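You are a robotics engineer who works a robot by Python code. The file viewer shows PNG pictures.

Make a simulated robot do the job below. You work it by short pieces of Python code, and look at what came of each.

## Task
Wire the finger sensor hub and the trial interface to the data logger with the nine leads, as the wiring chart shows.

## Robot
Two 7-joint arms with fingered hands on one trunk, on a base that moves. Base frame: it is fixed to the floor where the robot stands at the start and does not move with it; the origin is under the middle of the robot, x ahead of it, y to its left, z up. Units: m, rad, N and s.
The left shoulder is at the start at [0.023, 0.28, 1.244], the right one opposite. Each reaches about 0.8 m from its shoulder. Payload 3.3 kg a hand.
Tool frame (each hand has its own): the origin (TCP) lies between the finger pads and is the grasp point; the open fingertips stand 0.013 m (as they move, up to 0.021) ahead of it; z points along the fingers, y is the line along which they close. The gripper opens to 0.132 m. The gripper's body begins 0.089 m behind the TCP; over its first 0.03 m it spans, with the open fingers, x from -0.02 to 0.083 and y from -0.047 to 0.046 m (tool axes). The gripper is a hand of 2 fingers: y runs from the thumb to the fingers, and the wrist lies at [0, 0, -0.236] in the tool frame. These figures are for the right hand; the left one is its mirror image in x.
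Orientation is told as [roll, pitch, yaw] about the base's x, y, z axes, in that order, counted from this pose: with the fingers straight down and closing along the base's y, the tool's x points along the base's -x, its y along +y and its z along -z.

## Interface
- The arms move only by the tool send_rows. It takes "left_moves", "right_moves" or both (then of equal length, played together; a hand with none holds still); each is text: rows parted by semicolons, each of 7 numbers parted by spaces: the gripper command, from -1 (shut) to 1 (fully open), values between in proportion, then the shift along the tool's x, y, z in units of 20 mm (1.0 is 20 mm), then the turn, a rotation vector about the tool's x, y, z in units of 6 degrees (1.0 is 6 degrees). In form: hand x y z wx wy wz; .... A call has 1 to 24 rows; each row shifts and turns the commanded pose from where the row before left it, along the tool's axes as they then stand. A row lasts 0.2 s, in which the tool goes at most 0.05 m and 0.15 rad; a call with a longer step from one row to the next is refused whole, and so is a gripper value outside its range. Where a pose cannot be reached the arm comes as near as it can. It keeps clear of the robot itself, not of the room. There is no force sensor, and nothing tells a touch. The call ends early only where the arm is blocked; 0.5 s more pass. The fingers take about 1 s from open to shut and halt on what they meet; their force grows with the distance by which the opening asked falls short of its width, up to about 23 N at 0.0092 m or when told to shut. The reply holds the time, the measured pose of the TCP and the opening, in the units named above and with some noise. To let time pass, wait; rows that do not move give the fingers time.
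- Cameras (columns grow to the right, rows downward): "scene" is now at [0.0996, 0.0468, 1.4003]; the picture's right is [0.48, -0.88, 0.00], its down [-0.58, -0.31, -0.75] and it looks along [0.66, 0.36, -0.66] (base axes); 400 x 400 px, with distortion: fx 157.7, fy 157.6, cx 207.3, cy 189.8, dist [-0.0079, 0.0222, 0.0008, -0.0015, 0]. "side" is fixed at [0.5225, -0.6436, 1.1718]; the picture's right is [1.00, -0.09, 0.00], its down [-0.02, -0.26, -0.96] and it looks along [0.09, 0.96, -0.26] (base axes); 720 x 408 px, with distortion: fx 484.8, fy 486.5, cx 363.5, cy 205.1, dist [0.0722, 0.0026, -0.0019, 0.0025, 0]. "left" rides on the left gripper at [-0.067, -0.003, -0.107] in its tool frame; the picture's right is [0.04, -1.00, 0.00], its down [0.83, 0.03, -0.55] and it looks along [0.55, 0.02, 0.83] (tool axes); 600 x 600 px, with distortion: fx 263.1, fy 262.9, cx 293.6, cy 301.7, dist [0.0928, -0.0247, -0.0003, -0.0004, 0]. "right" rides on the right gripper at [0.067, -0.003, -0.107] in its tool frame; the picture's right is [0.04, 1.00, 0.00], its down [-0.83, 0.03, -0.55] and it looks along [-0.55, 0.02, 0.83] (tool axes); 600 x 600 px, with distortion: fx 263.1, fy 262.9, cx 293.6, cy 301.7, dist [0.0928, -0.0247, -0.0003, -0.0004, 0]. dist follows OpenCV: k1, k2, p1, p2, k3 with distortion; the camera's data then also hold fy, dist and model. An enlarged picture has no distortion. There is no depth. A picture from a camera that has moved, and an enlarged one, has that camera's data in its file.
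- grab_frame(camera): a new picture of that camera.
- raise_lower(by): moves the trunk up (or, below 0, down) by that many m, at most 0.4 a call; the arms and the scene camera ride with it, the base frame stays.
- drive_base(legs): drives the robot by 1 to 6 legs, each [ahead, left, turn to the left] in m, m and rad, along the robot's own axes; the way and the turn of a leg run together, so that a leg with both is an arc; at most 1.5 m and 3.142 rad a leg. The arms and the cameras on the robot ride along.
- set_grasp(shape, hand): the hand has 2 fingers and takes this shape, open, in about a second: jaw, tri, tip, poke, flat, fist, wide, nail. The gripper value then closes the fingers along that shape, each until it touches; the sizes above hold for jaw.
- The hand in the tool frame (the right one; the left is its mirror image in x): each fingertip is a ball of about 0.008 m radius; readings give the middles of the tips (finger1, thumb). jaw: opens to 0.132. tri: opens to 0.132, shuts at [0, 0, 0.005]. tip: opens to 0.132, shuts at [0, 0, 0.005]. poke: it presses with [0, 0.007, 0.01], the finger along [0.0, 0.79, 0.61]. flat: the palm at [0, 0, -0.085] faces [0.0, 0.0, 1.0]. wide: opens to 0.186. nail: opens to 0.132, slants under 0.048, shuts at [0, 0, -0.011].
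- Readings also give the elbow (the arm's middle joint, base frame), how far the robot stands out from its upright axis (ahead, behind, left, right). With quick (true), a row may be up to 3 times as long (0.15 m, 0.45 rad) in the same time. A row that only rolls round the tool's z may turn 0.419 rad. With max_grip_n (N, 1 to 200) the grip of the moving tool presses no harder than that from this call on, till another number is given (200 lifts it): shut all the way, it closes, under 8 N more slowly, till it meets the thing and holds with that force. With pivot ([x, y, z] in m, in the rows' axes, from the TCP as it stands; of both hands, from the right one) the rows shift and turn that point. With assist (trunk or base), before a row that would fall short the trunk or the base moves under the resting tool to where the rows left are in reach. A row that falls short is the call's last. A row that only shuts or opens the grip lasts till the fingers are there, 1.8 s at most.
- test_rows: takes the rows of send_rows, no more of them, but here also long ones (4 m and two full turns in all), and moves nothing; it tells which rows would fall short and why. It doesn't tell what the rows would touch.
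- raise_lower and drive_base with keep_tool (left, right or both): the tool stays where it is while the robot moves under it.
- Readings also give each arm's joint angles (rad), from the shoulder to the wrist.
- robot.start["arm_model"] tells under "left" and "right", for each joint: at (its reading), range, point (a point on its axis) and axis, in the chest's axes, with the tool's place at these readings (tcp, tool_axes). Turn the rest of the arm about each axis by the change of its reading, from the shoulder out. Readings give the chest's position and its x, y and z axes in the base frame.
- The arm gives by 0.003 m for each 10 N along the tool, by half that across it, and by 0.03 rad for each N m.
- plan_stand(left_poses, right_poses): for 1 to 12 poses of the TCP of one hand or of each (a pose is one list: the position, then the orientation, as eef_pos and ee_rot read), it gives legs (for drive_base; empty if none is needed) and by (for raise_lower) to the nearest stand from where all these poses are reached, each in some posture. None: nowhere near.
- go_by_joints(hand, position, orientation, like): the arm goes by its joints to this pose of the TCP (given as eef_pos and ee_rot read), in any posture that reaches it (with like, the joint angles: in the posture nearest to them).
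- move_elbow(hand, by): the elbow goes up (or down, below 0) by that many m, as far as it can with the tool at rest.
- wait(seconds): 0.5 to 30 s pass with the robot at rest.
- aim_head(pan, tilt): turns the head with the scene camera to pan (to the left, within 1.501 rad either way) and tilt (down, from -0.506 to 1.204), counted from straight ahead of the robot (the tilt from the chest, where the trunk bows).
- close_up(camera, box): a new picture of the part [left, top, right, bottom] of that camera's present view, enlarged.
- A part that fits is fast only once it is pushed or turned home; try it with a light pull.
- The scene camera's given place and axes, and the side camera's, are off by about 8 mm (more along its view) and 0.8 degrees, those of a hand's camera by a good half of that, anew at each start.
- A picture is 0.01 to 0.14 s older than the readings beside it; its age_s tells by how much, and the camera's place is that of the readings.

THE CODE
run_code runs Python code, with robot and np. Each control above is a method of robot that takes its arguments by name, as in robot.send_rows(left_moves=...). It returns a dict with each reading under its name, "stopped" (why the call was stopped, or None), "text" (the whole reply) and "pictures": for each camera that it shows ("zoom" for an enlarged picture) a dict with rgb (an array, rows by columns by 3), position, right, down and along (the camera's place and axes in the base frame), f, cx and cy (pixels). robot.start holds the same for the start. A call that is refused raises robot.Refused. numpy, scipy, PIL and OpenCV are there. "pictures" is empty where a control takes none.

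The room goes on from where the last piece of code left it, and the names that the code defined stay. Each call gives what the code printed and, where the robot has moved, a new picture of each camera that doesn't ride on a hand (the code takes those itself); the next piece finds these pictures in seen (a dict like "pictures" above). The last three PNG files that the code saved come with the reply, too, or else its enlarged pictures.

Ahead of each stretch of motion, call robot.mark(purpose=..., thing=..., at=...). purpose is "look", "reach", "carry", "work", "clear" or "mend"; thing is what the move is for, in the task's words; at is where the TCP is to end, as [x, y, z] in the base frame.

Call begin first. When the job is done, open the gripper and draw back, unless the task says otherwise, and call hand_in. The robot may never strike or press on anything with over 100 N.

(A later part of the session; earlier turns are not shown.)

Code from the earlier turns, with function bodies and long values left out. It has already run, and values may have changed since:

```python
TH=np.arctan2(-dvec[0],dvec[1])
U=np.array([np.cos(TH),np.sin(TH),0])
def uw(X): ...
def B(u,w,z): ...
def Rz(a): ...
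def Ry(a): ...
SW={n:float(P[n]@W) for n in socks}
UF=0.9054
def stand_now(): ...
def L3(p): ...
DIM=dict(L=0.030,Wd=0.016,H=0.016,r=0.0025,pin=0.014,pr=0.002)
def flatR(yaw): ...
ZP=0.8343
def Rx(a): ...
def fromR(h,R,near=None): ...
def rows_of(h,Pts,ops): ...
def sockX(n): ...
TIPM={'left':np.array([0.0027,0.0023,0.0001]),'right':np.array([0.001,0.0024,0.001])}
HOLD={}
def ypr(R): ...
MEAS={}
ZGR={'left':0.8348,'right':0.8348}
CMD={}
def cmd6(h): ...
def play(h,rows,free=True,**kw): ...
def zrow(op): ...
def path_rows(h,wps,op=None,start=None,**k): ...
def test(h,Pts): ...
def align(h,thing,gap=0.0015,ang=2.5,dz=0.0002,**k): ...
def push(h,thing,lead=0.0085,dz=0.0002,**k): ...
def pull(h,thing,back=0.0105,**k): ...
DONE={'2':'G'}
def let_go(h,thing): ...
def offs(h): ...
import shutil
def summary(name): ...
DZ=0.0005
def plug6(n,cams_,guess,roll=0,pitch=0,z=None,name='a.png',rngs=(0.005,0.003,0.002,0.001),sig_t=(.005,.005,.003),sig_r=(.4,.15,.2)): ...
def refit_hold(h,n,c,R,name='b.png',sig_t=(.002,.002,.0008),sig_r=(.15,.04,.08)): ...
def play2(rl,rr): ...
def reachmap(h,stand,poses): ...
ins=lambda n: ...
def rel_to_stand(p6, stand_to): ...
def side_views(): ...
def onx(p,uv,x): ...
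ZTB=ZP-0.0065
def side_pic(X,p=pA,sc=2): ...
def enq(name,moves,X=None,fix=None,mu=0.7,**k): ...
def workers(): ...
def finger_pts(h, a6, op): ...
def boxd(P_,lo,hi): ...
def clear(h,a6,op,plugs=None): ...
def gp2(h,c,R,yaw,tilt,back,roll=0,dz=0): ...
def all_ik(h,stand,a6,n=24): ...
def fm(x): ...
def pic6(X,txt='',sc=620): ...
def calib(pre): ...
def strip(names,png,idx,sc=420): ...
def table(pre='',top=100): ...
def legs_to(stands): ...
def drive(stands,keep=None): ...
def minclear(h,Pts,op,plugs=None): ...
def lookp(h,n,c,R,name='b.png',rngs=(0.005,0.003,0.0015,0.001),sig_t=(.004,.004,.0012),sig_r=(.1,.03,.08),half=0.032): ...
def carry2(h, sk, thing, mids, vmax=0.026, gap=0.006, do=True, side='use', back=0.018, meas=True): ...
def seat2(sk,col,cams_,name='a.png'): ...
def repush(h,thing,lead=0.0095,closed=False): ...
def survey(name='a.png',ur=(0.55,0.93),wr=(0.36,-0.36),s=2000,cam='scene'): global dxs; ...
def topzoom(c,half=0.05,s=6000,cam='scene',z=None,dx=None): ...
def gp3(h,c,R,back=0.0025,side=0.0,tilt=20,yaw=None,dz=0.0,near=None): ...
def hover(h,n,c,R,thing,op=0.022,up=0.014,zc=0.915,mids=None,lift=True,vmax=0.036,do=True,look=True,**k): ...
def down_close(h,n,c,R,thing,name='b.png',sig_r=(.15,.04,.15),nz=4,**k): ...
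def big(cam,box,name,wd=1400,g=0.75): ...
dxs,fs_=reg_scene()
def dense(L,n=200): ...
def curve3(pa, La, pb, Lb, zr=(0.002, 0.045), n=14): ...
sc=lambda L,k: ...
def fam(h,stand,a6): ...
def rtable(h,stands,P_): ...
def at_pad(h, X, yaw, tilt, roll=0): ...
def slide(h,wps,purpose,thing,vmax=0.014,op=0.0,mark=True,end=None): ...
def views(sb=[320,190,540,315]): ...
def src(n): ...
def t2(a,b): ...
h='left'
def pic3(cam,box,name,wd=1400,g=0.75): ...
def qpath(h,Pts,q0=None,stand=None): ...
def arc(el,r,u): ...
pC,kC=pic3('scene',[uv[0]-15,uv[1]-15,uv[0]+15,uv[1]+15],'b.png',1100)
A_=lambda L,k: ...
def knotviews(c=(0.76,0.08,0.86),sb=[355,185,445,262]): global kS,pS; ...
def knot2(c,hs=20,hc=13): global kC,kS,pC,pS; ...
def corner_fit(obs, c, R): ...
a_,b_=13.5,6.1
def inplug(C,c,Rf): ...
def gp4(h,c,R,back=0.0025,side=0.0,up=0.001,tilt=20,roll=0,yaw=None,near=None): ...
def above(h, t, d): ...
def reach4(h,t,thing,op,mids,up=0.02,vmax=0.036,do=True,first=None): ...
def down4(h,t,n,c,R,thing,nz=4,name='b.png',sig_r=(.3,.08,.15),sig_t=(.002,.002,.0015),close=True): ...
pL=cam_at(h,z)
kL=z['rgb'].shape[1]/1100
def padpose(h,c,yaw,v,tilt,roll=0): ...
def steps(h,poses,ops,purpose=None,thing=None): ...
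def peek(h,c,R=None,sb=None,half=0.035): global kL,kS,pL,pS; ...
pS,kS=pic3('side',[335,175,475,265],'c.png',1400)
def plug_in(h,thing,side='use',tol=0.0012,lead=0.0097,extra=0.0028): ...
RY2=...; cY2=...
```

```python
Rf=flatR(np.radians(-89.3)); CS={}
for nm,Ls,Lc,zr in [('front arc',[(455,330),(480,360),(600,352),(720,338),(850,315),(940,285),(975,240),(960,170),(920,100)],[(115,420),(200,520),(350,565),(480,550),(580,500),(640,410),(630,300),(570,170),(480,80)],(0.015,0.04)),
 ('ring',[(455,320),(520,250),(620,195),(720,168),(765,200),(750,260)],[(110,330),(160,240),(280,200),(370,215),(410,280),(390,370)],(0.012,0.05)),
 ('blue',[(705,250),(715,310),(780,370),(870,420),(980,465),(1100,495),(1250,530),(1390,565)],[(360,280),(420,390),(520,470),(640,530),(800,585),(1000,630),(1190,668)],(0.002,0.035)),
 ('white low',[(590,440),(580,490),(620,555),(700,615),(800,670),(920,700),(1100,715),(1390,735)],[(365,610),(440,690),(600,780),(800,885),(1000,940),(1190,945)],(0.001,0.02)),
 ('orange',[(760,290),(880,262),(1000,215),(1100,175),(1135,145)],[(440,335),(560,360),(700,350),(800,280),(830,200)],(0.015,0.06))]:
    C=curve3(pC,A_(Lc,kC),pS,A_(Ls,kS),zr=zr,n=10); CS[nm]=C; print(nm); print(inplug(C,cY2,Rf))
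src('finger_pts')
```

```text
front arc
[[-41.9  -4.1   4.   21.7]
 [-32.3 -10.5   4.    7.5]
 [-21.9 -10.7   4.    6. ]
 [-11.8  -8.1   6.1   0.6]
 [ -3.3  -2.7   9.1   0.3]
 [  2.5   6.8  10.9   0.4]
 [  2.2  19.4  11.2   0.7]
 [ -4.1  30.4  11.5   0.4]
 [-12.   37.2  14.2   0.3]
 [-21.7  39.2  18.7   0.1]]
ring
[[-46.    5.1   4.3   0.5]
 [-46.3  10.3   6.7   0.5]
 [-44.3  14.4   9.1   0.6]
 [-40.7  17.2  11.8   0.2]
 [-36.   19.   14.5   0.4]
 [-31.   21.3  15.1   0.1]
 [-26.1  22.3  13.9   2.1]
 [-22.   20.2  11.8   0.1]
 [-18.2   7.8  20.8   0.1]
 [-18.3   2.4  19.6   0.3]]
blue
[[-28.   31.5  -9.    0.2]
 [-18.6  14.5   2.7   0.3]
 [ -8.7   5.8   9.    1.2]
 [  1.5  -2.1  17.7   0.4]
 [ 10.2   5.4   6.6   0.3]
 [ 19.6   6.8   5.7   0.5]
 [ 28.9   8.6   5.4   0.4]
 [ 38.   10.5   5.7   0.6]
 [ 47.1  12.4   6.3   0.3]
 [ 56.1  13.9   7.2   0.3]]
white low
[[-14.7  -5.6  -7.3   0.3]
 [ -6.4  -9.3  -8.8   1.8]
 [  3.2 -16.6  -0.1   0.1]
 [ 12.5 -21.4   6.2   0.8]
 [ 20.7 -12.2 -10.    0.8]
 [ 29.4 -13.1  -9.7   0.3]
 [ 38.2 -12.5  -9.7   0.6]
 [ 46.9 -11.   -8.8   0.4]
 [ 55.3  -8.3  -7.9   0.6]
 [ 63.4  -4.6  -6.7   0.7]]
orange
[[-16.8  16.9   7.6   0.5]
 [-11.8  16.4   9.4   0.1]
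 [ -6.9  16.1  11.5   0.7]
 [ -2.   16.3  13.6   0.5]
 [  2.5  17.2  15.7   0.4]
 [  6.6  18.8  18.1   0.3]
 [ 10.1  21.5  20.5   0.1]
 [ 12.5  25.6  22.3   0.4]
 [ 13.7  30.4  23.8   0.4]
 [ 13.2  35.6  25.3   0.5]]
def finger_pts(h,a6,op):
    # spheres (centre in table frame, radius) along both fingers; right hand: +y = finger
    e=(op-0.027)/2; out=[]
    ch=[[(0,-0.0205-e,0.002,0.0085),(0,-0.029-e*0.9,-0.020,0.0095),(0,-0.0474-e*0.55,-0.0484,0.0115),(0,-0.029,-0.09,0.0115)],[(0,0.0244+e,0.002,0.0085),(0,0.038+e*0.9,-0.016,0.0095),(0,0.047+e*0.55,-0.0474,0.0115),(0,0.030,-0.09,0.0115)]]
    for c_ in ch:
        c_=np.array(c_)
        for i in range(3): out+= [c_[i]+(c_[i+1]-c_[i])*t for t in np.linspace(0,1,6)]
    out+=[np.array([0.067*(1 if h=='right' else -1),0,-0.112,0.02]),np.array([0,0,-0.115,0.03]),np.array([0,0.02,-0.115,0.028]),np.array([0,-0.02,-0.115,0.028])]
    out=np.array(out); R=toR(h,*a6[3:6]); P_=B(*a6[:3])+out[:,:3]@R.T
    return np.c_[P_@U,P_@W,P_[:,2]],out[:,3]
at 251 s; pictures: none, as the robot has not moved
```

```python
P_={'pk':[0.778,0.082,0.837,-89,10,12],'pk2':[0.778,0.06,0.86,-89,10,12]}
for r_ in (0,-10,-18,-25,-32): P_['%d'%r_]=[UF-0.008,SW['6'],0.868,0,22,r_]
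rtable('left',[stand_now(),(0.35,-0.05,0),(0.35,-0.09,0)],P_)
for r_ in (0,-10,-18,-25,-32): print(r_,clear('left',np.array([UF-0.0165,SW['6'],0.8655,0,22,r_]),0.011),clear('left',np.array([UF-0.0165,SW['6'],0.8655,0,22,r_]),0.027))
q=qpath('left',[[0.87,0.45,0.90,-2,14,0],[0.80,0.25,0.92,-45,12,6],[0.778,0.06,0.87,-89,10,12],[0.778,0.082,0.837,-89,10,12],[0.78,0.03,0.86,-75,14,5],[0.82,-0.01,0.885,-35,20,-10],[0.86,-0.012,0.868,0,22,-22],[0.906,-0.012,0.866,0,22,-22]])
```

```text
left                   pk  pk2 0   -10 -18 -25 -32
(0.349, -0.005, 0.311) 36  36   .   3  19  30  39 
(0.35, -0.05, 0.0)     36  36   0  23  36  46  54 
(0.35, -0.09, 0.0)     35  35  17  36  44  50  57 
0 {'box': 7.3, '7': 0.5} {'box': 7.3, '7': -5.0}
-10 {'box': 6.4, '7': 5.0} {'box': 5.9, '7': -0.7}
-18 {'box': 5.8, '7': 8.1} {'box': 4.9, '4': 18.2, '7': 2.2}
-25 {'box': 5.3, '4': 14.5, '7': 10.4} {'box': 4.1, '4': 10.6, '7': 4.3}
-32 {'box': 4.9, '4': 8.0, '7': 12.1} {'box': 3.3, '4': 3.7, '7': 6.2}
[ 0.87  0.45  0.9  -2.   14.    0.  ] e 0.0 q [ 1.91  0.8  -1.97  1.14 -1.25  0.19  0.32] m 0.21 elbow [0.59 0.47 1.2 ]
[  0.8    0.25   0.92 -45.    12.     6.  ] e 0.0 q [ 2.05  0.64 -1.96  1.83 -1.21  0.14  0.41] m 0.25 elbow [0.61 0.43 1.25]
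[  0.778   0.06    0.87  -89.     10.     12.   ] e 0.0 q [ 1.88  0.16 -1.89  1.7  -1.09  0.02  0.02] m 0.38 elbow [0.66 0.3  1.22]
[  0.778   0.082   0.837 -89.     10.     12.   ] e 0.0 q [ 1.78  0.23 -1.88  1.72 -1.09 -0.08 -0.05] m 0.38 elbow [0.67 0.32 1.19]
[  0.78   0.03   0.86 -75.    14.     5.  ] e 0.0 q [ 1.81  0.1  -1.84  1.55 -1.1   0.08  0.18] m 0.37 elbow [0.67 0.28 1.2 ]
[  0.82   -0.01    0.885 -35.     20.    -10.   ] e 0.0 q [ 1.76  0.06 -1.74  1.34 -1.06  0.1   0.68] m 0.4 elbow [0.67 0.27 1.19]
[  0.86   -0.012   0.868   0.     22.    -22.   ] e 0.0 q [ 1.61  0.12 -1.64  1.35 -1.   -0.19  1.11] m 0.46 elbow [0.67 0.28 1.15]
[  0.906  -0.012   0.866   0.     22.    -22.   ] e 0.0 q [ 1.6   0.02 -1.63  1.01 -0.98 -0.07  0.9 ] m 0.42 elbow [0.67 0.26 1.14]
at 251 s; pictures: none, as the robot has not moved
```

```python
yw=-89.3
hv=padpose(h,cY2,yw,(24,-2,26),10,12); tY=padpose(h,cY2,yw,(0,0,-1),10,12)
a=cmd6(h); w=[a+[-0.012,0,0.028,0,0,0],np.r_[0.83,0.34,0.918,a[3:]+(hv[3:]-a[3:])*0.3],np.r_[0.778,0.11,0.915,a[3:]+(hv[3:]-a[3:])*0.88],np.r_[hv[0]-0.002,hv[1]+0.002,0.885,hv[3:]],hv]
rows,Pts=path_rows(h,w,0.020,vmax=0.036); ops=[0.027]*3+list(np.linspace(0.027,0.020,len(Pts)-4)); rows=rows_of(h,Pts,ops)
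print(len(rows),minclear(h,Pts[2:],0.027))
if test(h,Pts):
    robot.mark(purpose='reach',thing='yellow lead',at=L3(B(*tY[:3]))); play(h,rows+[zrow(0.020)])
    peek(h,cY2,RY2,half=0.04)
```

```text
15 {'box': 40.0}
left 16 rows t 254.6 cmd [  0.7771   0.059    0.8632 -89.33    10.0217  12.0233] seen-cmd [-0.2  0.1 -1.2] grip 0.0192 q [1.904, 0.15, -1.925, 1.726, -1.051, 0.019, 0.04]
at 255 s; pictures: scene, side, a.png, b.png
```

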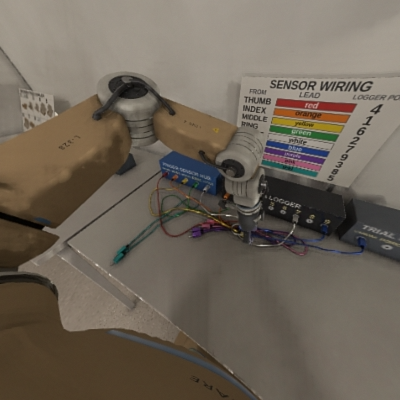

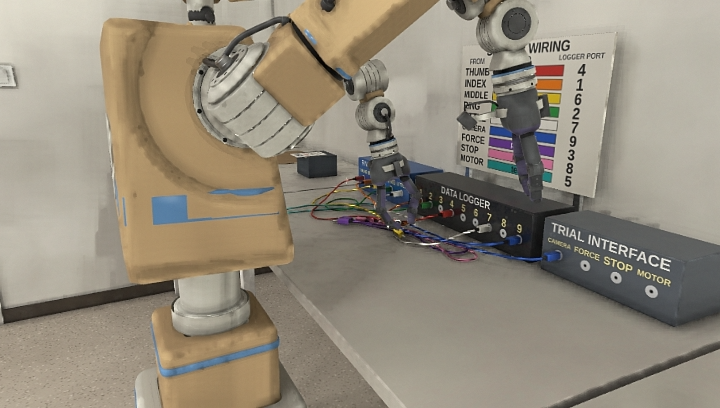

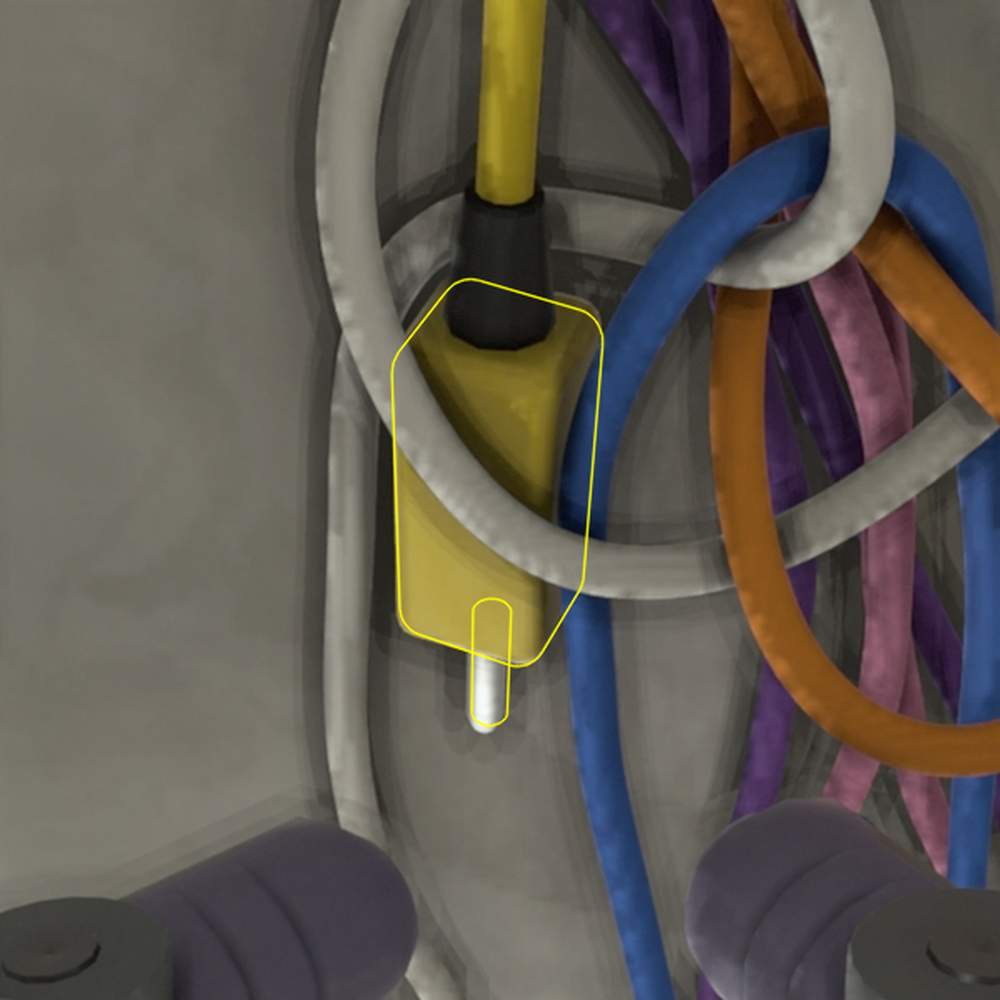

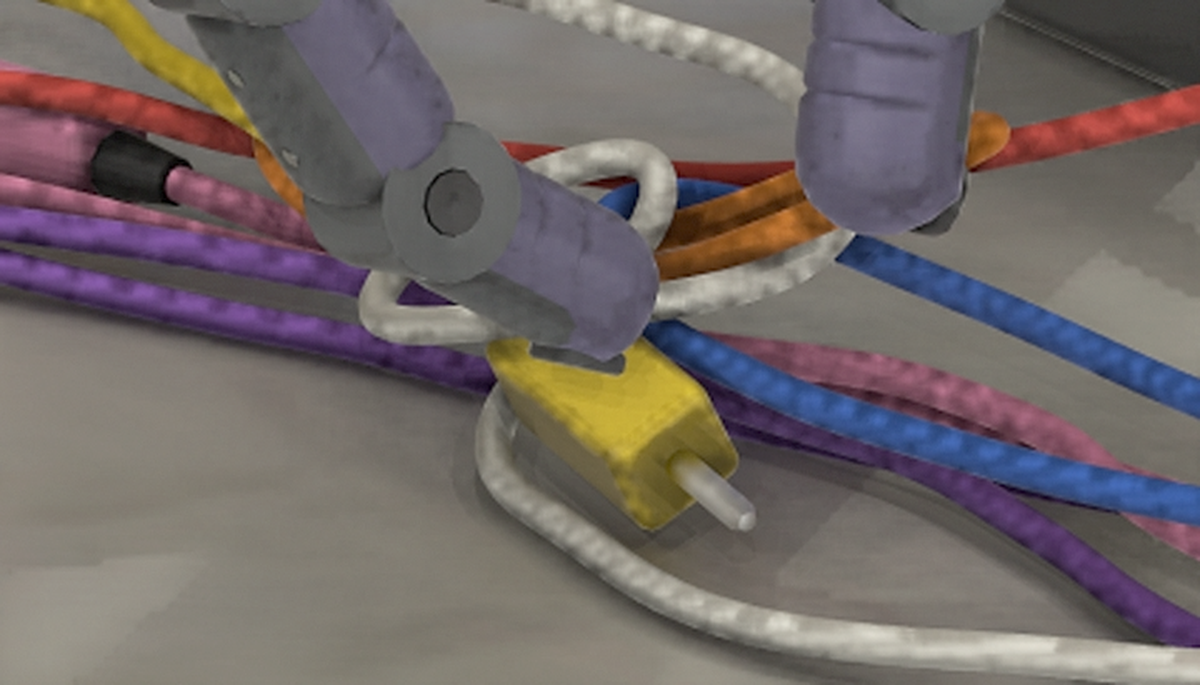

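```python
C=curve3(pL,A_([(620,350),(590,440),(583,530),(585,620),(592,720),(612,830),(640,950)],kL),pS,A_([(630,300),(660,330),(740,368),(830,410),(950,445),(1080,475),(1190,500)],kS),zr=(0.002,0.035),n=10); print(inplug(C,cY2,Rf))
C=curve3(pL,A_([(355,420),(350,550),(348,700),(358,800)],kL),pS,A_([(495,400),(495,470),(560,530),(640,580),(760,630),(900,650),(1190,665)],kS),zr=(0.001,0.02),n=6); print(inplug(C,cY2,Rf))
tp,tR=CMD[h]; print('pad',(Rf.T@(tp+tR@TIPM[h]-cY2)*1000).round(1))
```

```text
[[-12.4   8.5   5.4   8.5]
 [ -8.6   6.3   7.2   6.6]
 [ -3.8   5.4   8.1   0.1]
 [  2.7   5.6   6.9   0.6]
 [  9.1   5.9   6.6   0.4]
 [ 15.6   6.3   6.9   0.5]
 [ 23.2   7.2   6.3   0.5]
 [ 31.1   8.7   6.    0.6]
 [ 39.   10.3   6.3   0.8]
 [ 47.3  11.9   6.9   0.7]]
[[ -1.5  -9.7 -10.    0.5]
 [  5.3 -10.4 -10.    0.9]
 [ 12.5 -11.3 -10.    0.4]
 [ 20.1 -12.1  -9.7   0.6]
 [ 28.5 -12.6  -9.7   0.5]
 [ 37.3 -12.4  -9.4   0.4]]
pad [24.  -2.1 25.6]
at 255 s; pictures: none, as the robot has not moved
```

```python
L_=[((34,-6,22),0.004),((40,-8.5,12),0.002),((40,-8.5,2),0.002),((37,-4.5,1.5),0.012),((29,-0.5,1),0.022),((19,0,0.3),0.022),((9,0,-0.5),0.022),((1,0,-1),0.022),((1,0,-1),0.022)]
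steps(h,[padpose(h,cY2,yw,v,10,12) for v,_ in L_],[o for _,o in L_],'reach','yellow lead')
peek(h,cY2,RY2,half=0.04)
```

```text
left 9 rows t 256.9 cmd [  0.7786   0.0818   0.8369 -89.3541  10.0478  12.0714] seen-cmd [-0.8 -0.9  1.1] grip 0.0231 q [1.88, 0.211, -1.99, 1.768, -0.988, -0.03, 0.003]
at 257 s; pictures: scene, side, a.png, b.png
```

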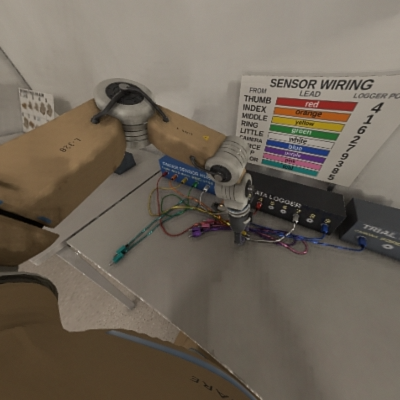

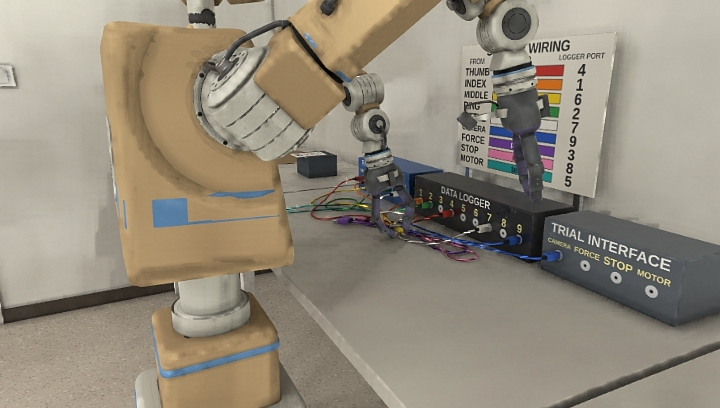

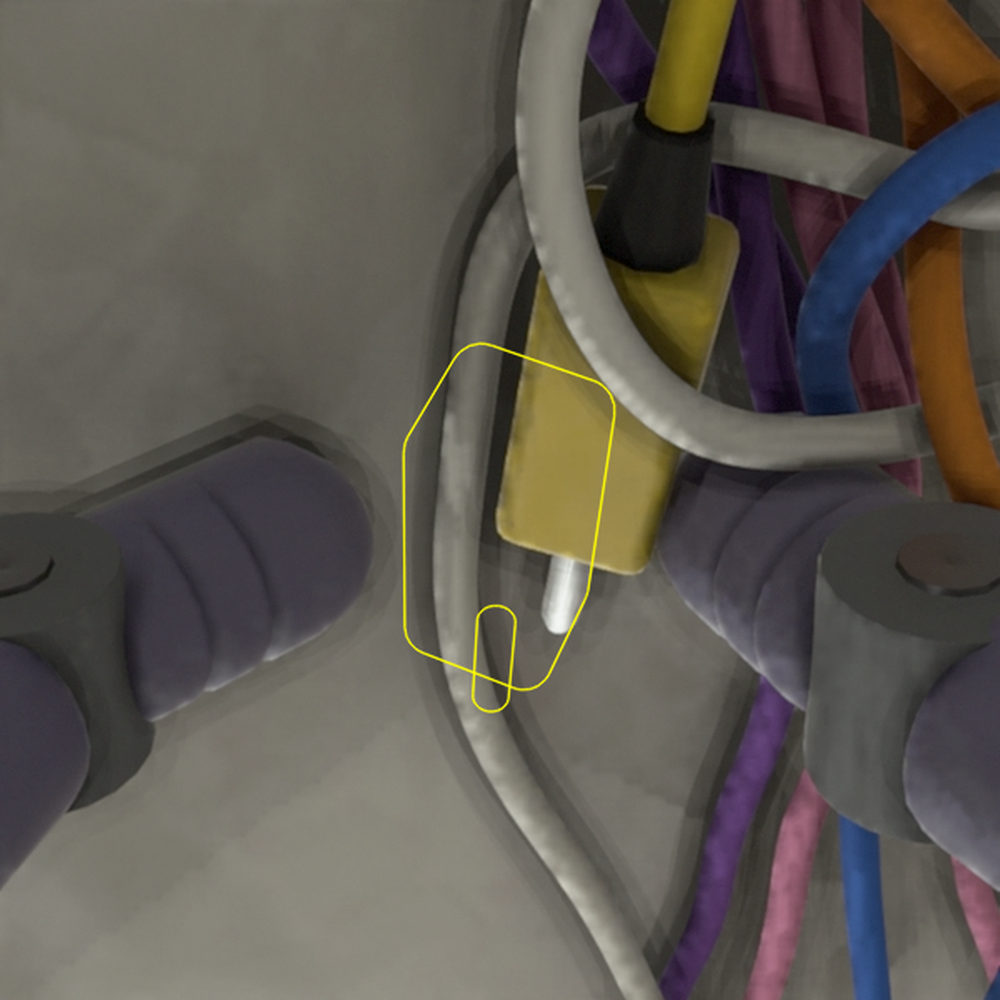

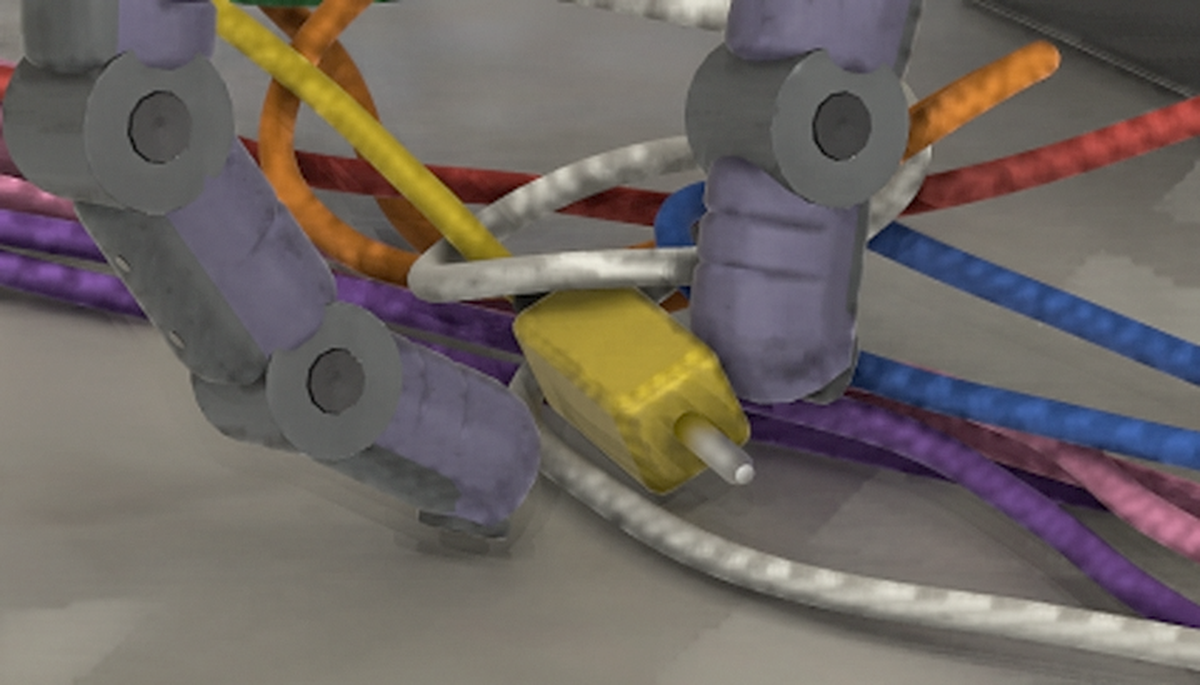

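```python
c5,R5=corner_fit([(pS,kS,[((-a_,-b_,b_),(518,325)),((a_,-b_,b_),(622,412)),((a_,b_,b_),(716,356)),((a_,b_,-b_),(748,430)),((a_,-b_,-b_),(655,490)),((14,0,0),(690,430)),((26.5,0,0),(742,470))]),
 (pL,kL,[((a_,-b_,b_),(502,535)),((a_,b_,b_),(640,570)),((-a_,b_,-b_),(732,225)),((26.5,0,0),(557,622))])],cY2+B(0.006,0.011,0),RY2)
Rf=flatR(np.radians(ypr(R5)[0])); tp,tR=CMD[h]; print('pad',(Rf.T@(tp+tR@TIPM[h]-c5)*1000).round(1))
c6,R6=lookp(h,'Y2',c5,R5,name='a.png',rngs=(0.0015,0.001,0.0007),sig_t=(.001,.001,.0007),sig_r=(.1,.05,.05)); print('pad',(Rf.T@(tp+tR@TIPM[h]-c6)*1000).round(1))
```

```text
[0.787  0.0924 0.8337] dz 2.2 ypr [-96.3  -3.3  26.1] rms mm 0.63
pad [12.8 -8.   1.6]
plug [0.7868 0.0925 0.8339] moved [-0.2  0.1  0.1] dz 2.3 ypr [-96.8  -2.9  27.6] 113
pad [12.9 -7.8  1.5]
at 257 s; pictures: a.png
```

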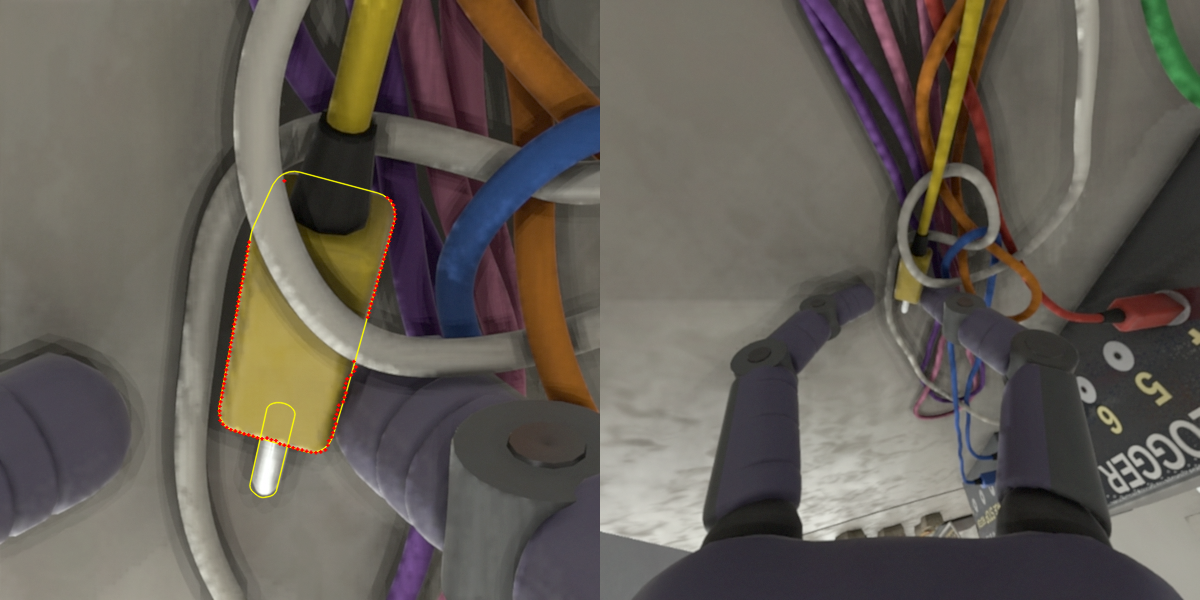

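```python
yw=-97
Pa=padpose(h,c6,yw,(8.5,-5.5,0.8),6,11); Pb=padpose(h,c6,yw,(7.0,-1.5,0.3),5,10)
print(((Pa-cmd6(h))[:3]*1000).round(1),((Pb-cmd6(h))[:3]*1000).round(1))
Pm=(cmd6(h)+Pa)/2
steps(h,[Pm,Pa,Pb,Pb,Pb,Pb],[0.022,0.021,0.016,0,0,0],'reach','yellow lead')
print(refit_hold(h,'Y2',c6,R6,'c.png',sig_r=(.3,.08,.15),sig_t=(.003,.003,.001)))
peek(h,c6,None,half=0.04)
```

```text
[ 2.8  3.9 -0.6] [ 7.   4.9 -1.1]
left 6 rows t 258.8 cmd [  0.7858   0.0862   0.836  -96.9835   5.0109   9.9547] seen-cmd [ 0.7 -1.3  0.7] grip 0.0135 q [1.899, 0.138, -2.023, 1.635, -1.019, 0.101, -0.182]
held Y2 ypr [-97.5  -3.9  12. ] dz 3.02 pad in plug frame [ 7.5 -1.   0.5] 79
True
at 259 s; pictures: scene, side, c.png, a.png, b.png
```

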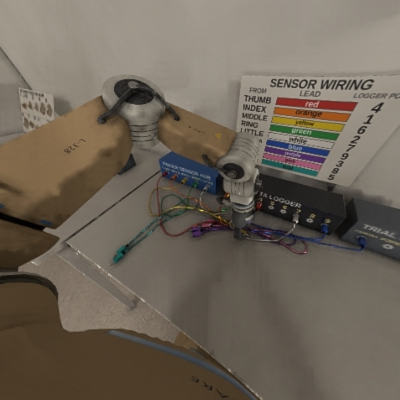

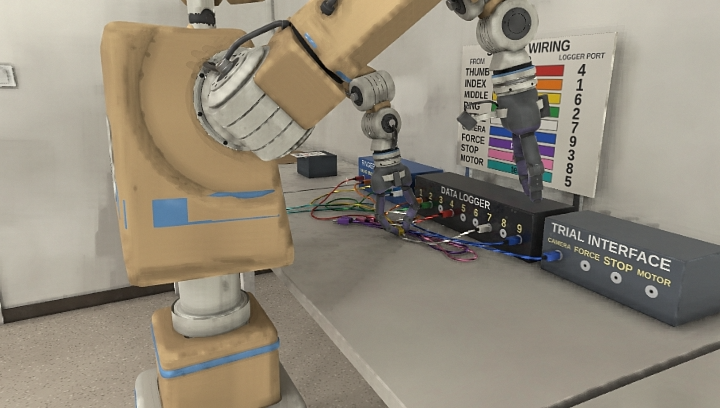

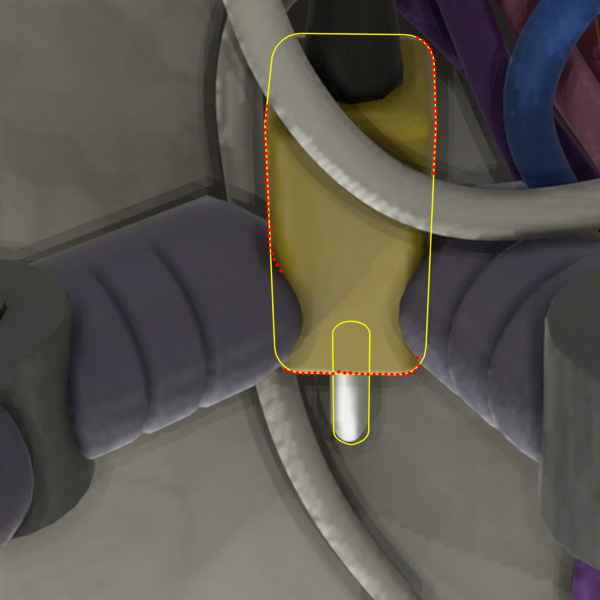

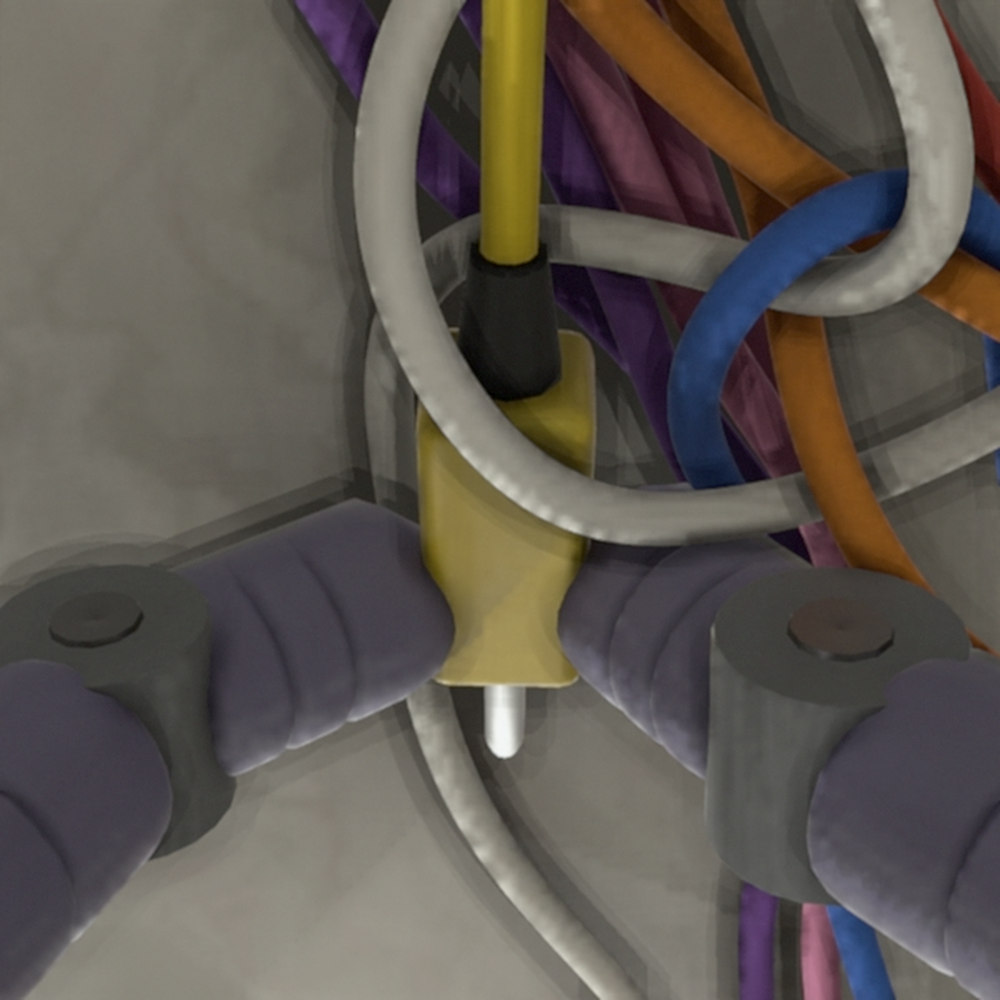

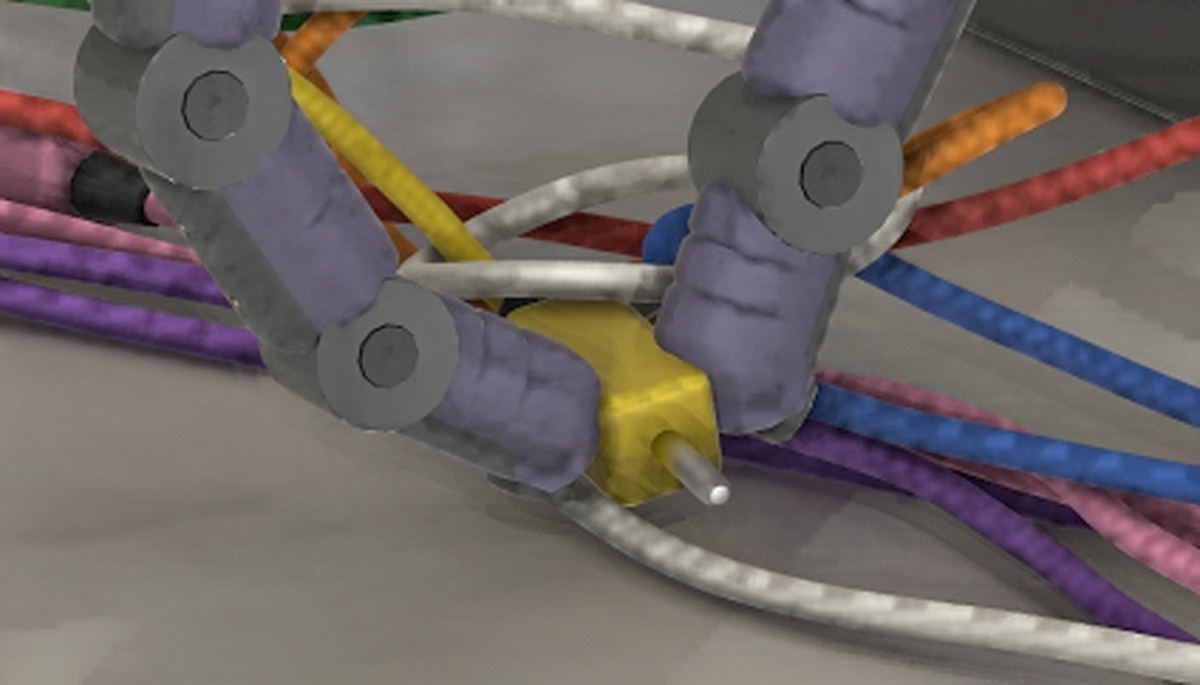

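```python
wps=[[0.782,0.066,0.843,-100,6,8],[0.760,0.038,0.850,-108,8,4],[0.730,0.012,0.846,-115,8,0],[0.722,0.005,0.8352,-115,8,0]]
slide(h,wps,'work','yellow lead',vmax=0.014)
tp,tR=CMD[h]; Hh=HOLD[h]; c7,R7=tp+tR@Hh['c'],tR@Hh['R']
peek(h,c7,R7,half=0.04); pS,kS=pic3('side',[345,195,465,272],'c.png',1300)
```

```text
left 10 rows t 261.1 cmd [   0.7219    0.0051    0.835  -114.9362    7.9885   -0.0688] seen-cmd [-0.4  0.2 -0.5] grip 0.0135 q [1.876, -0.096, -1.983, 1.466, -1.03, 0.361, -0.396]
at 261 s; pictures: scene, side, a.png, b.png, c.png
```

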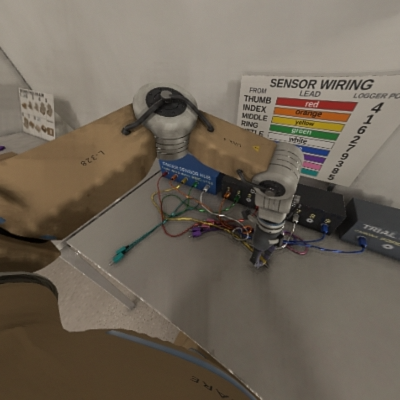

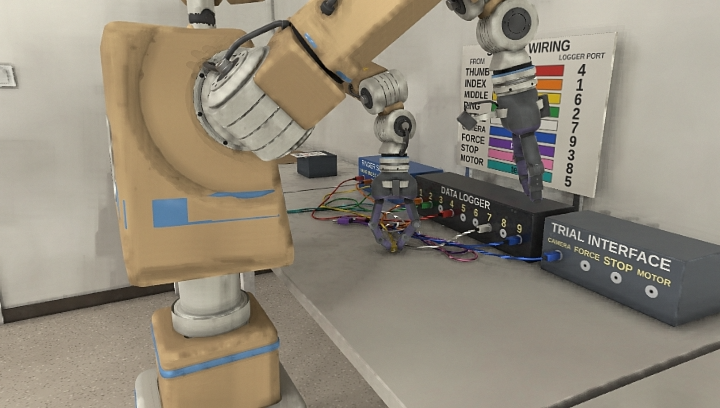

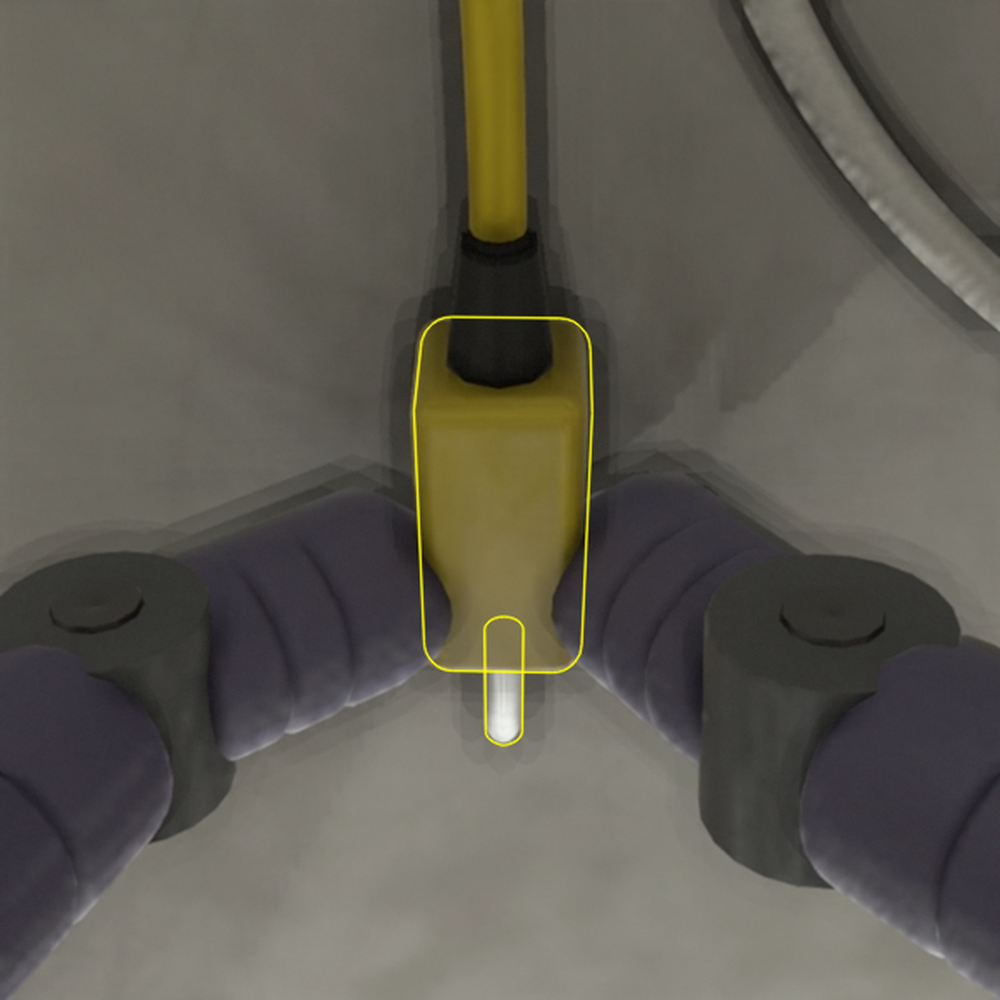

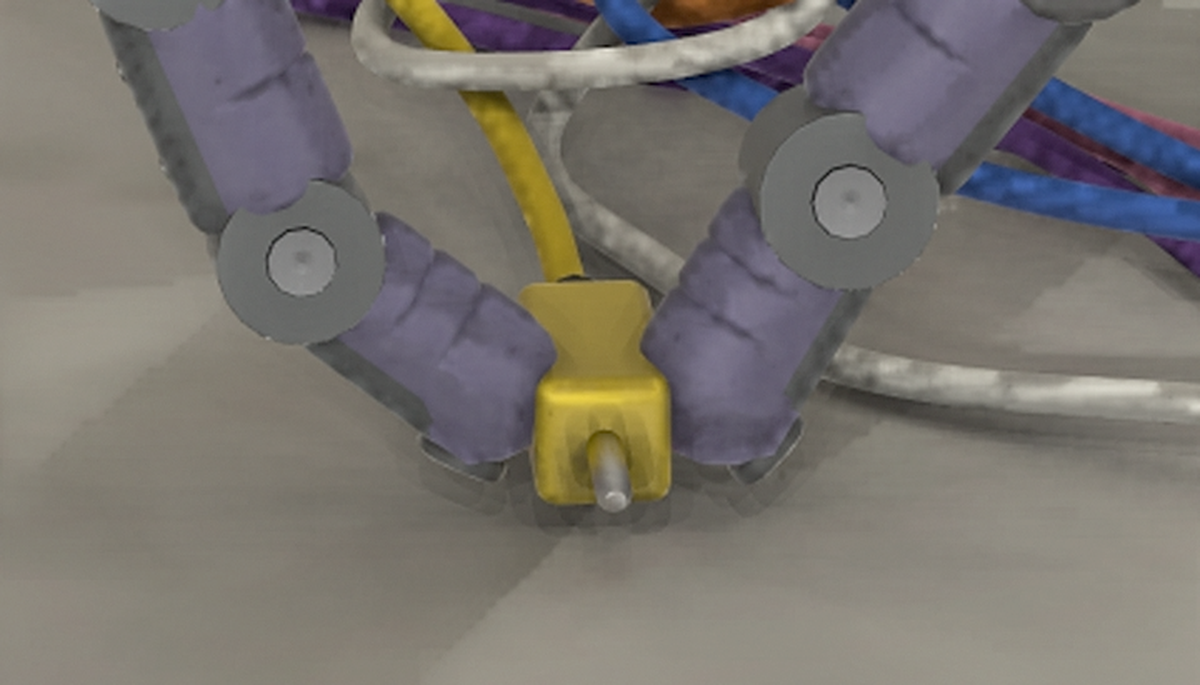

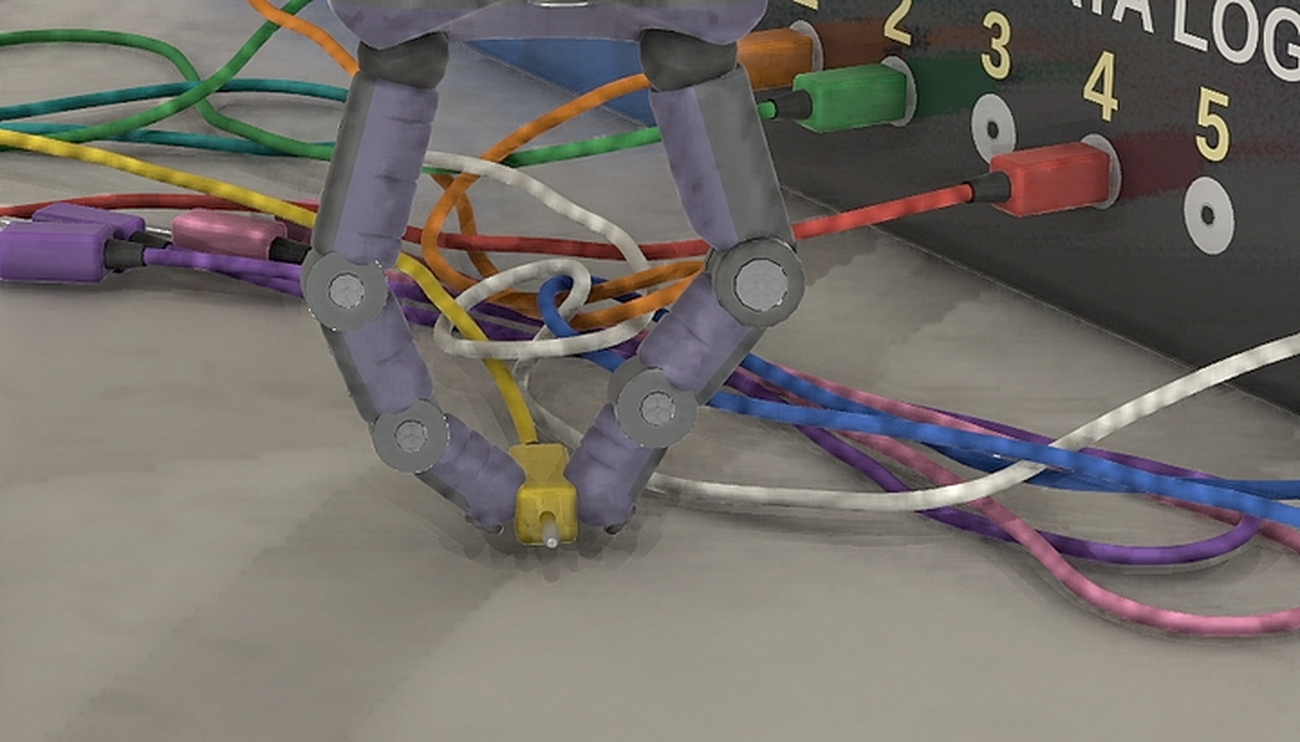

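```python
c7[2]=ZP; R7=flatR(np.radians(ypr(R7)[0])); yw=ypr(R7)[0]
a=cmd6(h); t=gp3(h,c7,R7,back=0.004,tilt=21); t[2]-=0.0004
steps(h,[a,a+(t-a)*0.5,t],[0.019,0.020,0.020],'reach','yellow lead')
c8,R8=lookp(h,'Y2',c7,R7,name='c.png',rngs=(0.003,0.0015,0.001))
t=gp3(h,c8,R8,back=0.004,tilt=21); t[2]=ZGR[h]-0.0004; t[3:]=cmd6(h)[3:] if abs(t[3]-cmd6(h)[3])<3 else t[3:]
print(((t-cmd6(h))[:3]*1000).round(1))
if np.linalg.norm((t-cmd6(h))[:3])<0.005:
    steps(h,[t]*5,[0.019]+[0]*4); print(refit_hold(h,'Y2',c8,R8,'a.png'))
```

```text
left 3 rows t 262.6 cmd [   0.7277    0.0154    0.8345 -117.0091   20.987     0.0103] seen-cmd [-1.4  1.   0.5] grip 0.0192 q [1.803, 0.11, -1.963, 1.499, -0.897, 0.421, -0.56]
plug [0.7269 0.0156 0.8317] moved [2.4 4.7 0.1] dz 0.1 ypr [-114.7    0.4   -0.5] 136
[ 2.6  4.5 -0.1]
at 263 s; pictures: scene, side, c.png
```

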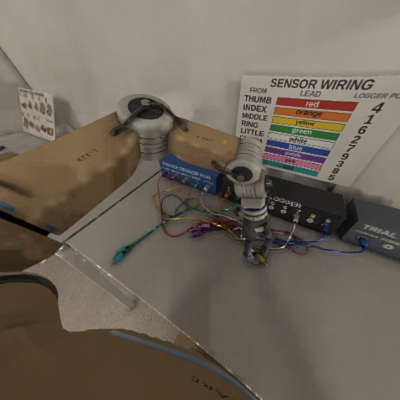

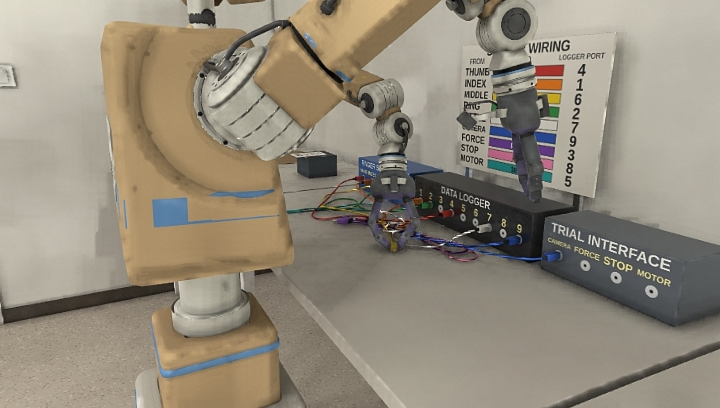

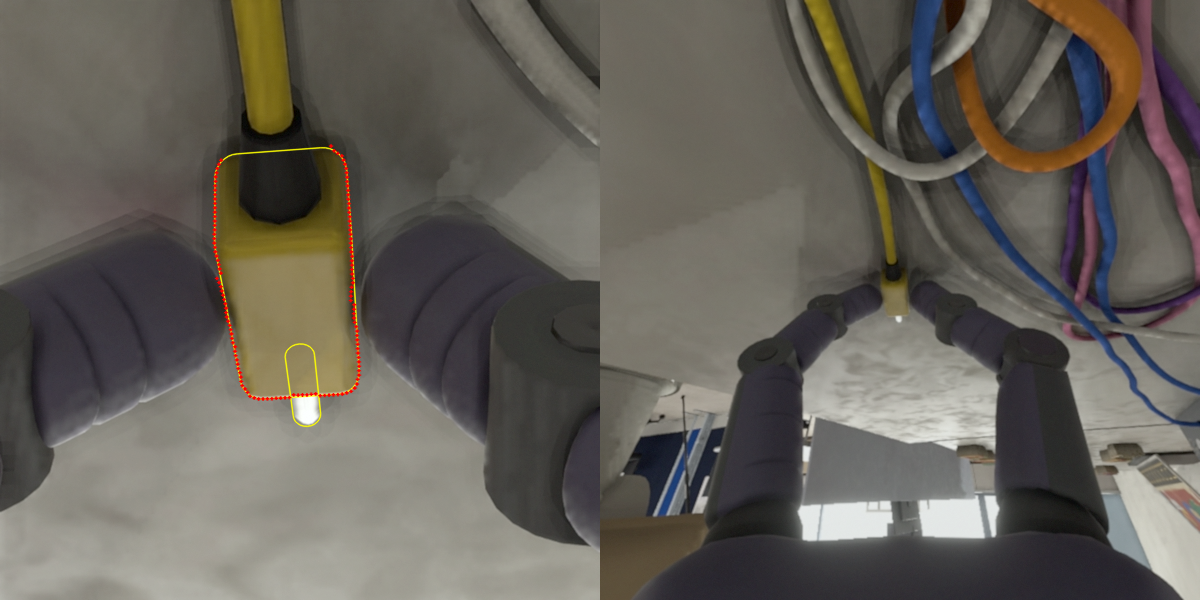

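```python
t=gp3(h,c8,R8,back=0.0035,tilt=21); t[2]=ZGR[h]-0.0004; t[4:]=cmd6(h)[4:]
steps(h,[cmd6(h),t,t,t,t,t,t],[0.024,0.024,0.024]+[0]*4); print(refit_hold(h,'Y2',c8,R8,'a.png'))
def tool_for(h,tipX,yaw=0,pitch=0,lean=None):
    lean=LEAN[h] if lean is None else lean
    H=HOLD[h]; best=None
    for rl in np.radians(np.arange(-60,60.1,0.25)):
        Rp=Rz(TH+np.radians(yaw))@Ry(-np.radians(pitch))@Rx(rl); R=Rp@H['R'].T; e=abs(R[2,1])
        if best is None or e<best[0]: best=(e,Rp,R)
    Rp=best[1]@Rx(np.radians(lean)); R=Rp@H['R'].T; c=tipX-Rp[:,0]*(DIM['L']/2+DIM['pin']); p=c-R@H['c']; return np.r_[uw(p),fromR(h,R,near=0)]
LEAN={'left':-24,'right':0}
home=tool_for(h,sockX('6')+0.0135*U); print(home.round(3),clear(h,home,0.011),clear(h,home,0.021))
carry2(h,'6','yellow lead',[(0.735,0.005,0.862,0.08),(0.775,-0.012,0.885,0.45),(0.825,-0.016,0.882,0.85)],vmax=0.016,back=0.012,do=False)
```

```text
left 7 rows t 265.7 cmd [   0.7303    0.0195    0.8345 -114.7072   20.9389   -0.0341] seen-cmd [0.6 0.2 0.3] grip 0.0099 q [1.799, 0.127, -1.957, 1.51, -0.901, 0.403, -0.529]
held Y2 ypr [-113.6    0.8    1. ] dz -0.17 pad in plug frame [-2.8 -0.1  2. ] 81
True
[  0.896  -0.01    0.867   7.543  18.809 -25.524] {'box': 8.7, '4': 15.2, '7': 12.9} {'box': 8.6, '4': 12.7, '7': 9.3}
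pre [  0.876  -0.01    0.867   7.543  18.809 -25.524] clear {'box': 28.2, '7': 14.9} 20 rows
[[   0.73     0.02     0.834 -114.707   20.939   -0.034]
 [   0.731    0.016    0.842 -112.984   20.909   -0.393]
 [   0.733    0.009    0.855 -108.608   20.833   -1.306]
 [   0.737    0.003    0.866 -101.617   20.711   -2.764]
 [   0.743   -0.001    0.872  -94.372   20.585   -4.274]
 [   0.749   -0.005    0.877  -87.128   20.458   -5.785]
 [   0.756   -0.007    0.88   -79.883   20.332   -7.295]
 [   0.763   -0.009    0.883  -72.638   20.206   -8.806]
 [   0.77    -0.011    0.885  -65.394   20.08   -10.316]
 [   0.776   -0.012    0.885  -58.149   19.953  -11.827]
 [   0.783   -0.013    0.885  -50.904   19.827  -13.337]
 [   0.789   -0.014    0.885  -43.66    19.701  -14.848]
 [   0.796   -0.015    0.884  -36.415   19.575  -16.359]
 [   0.803   -0.015    0.884  -29.17    19.449  -17.869]
 [   0.811   -0.016    0.883  -21.926   19.322  -19.38 ]
 [   0.819   -0.016    0.883  -14.681   19.196  -20.89 ]
 [   0.83    -0.016    0.881   -7.437   19.07   -22.401]
 [   0.842   -0.013    0.876   -0.192   18.944  -23.911]
 [   0.856   -0.011    0.87     6.029   18.835  -25.208]
 [   0.871   -0.01     0.867    7.543   18.809  -25.524]
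 [   0.876   -0.01     0.867    7.543   18.809  -25.524]]
at 266 s; pictures: scene, side, a.png
```

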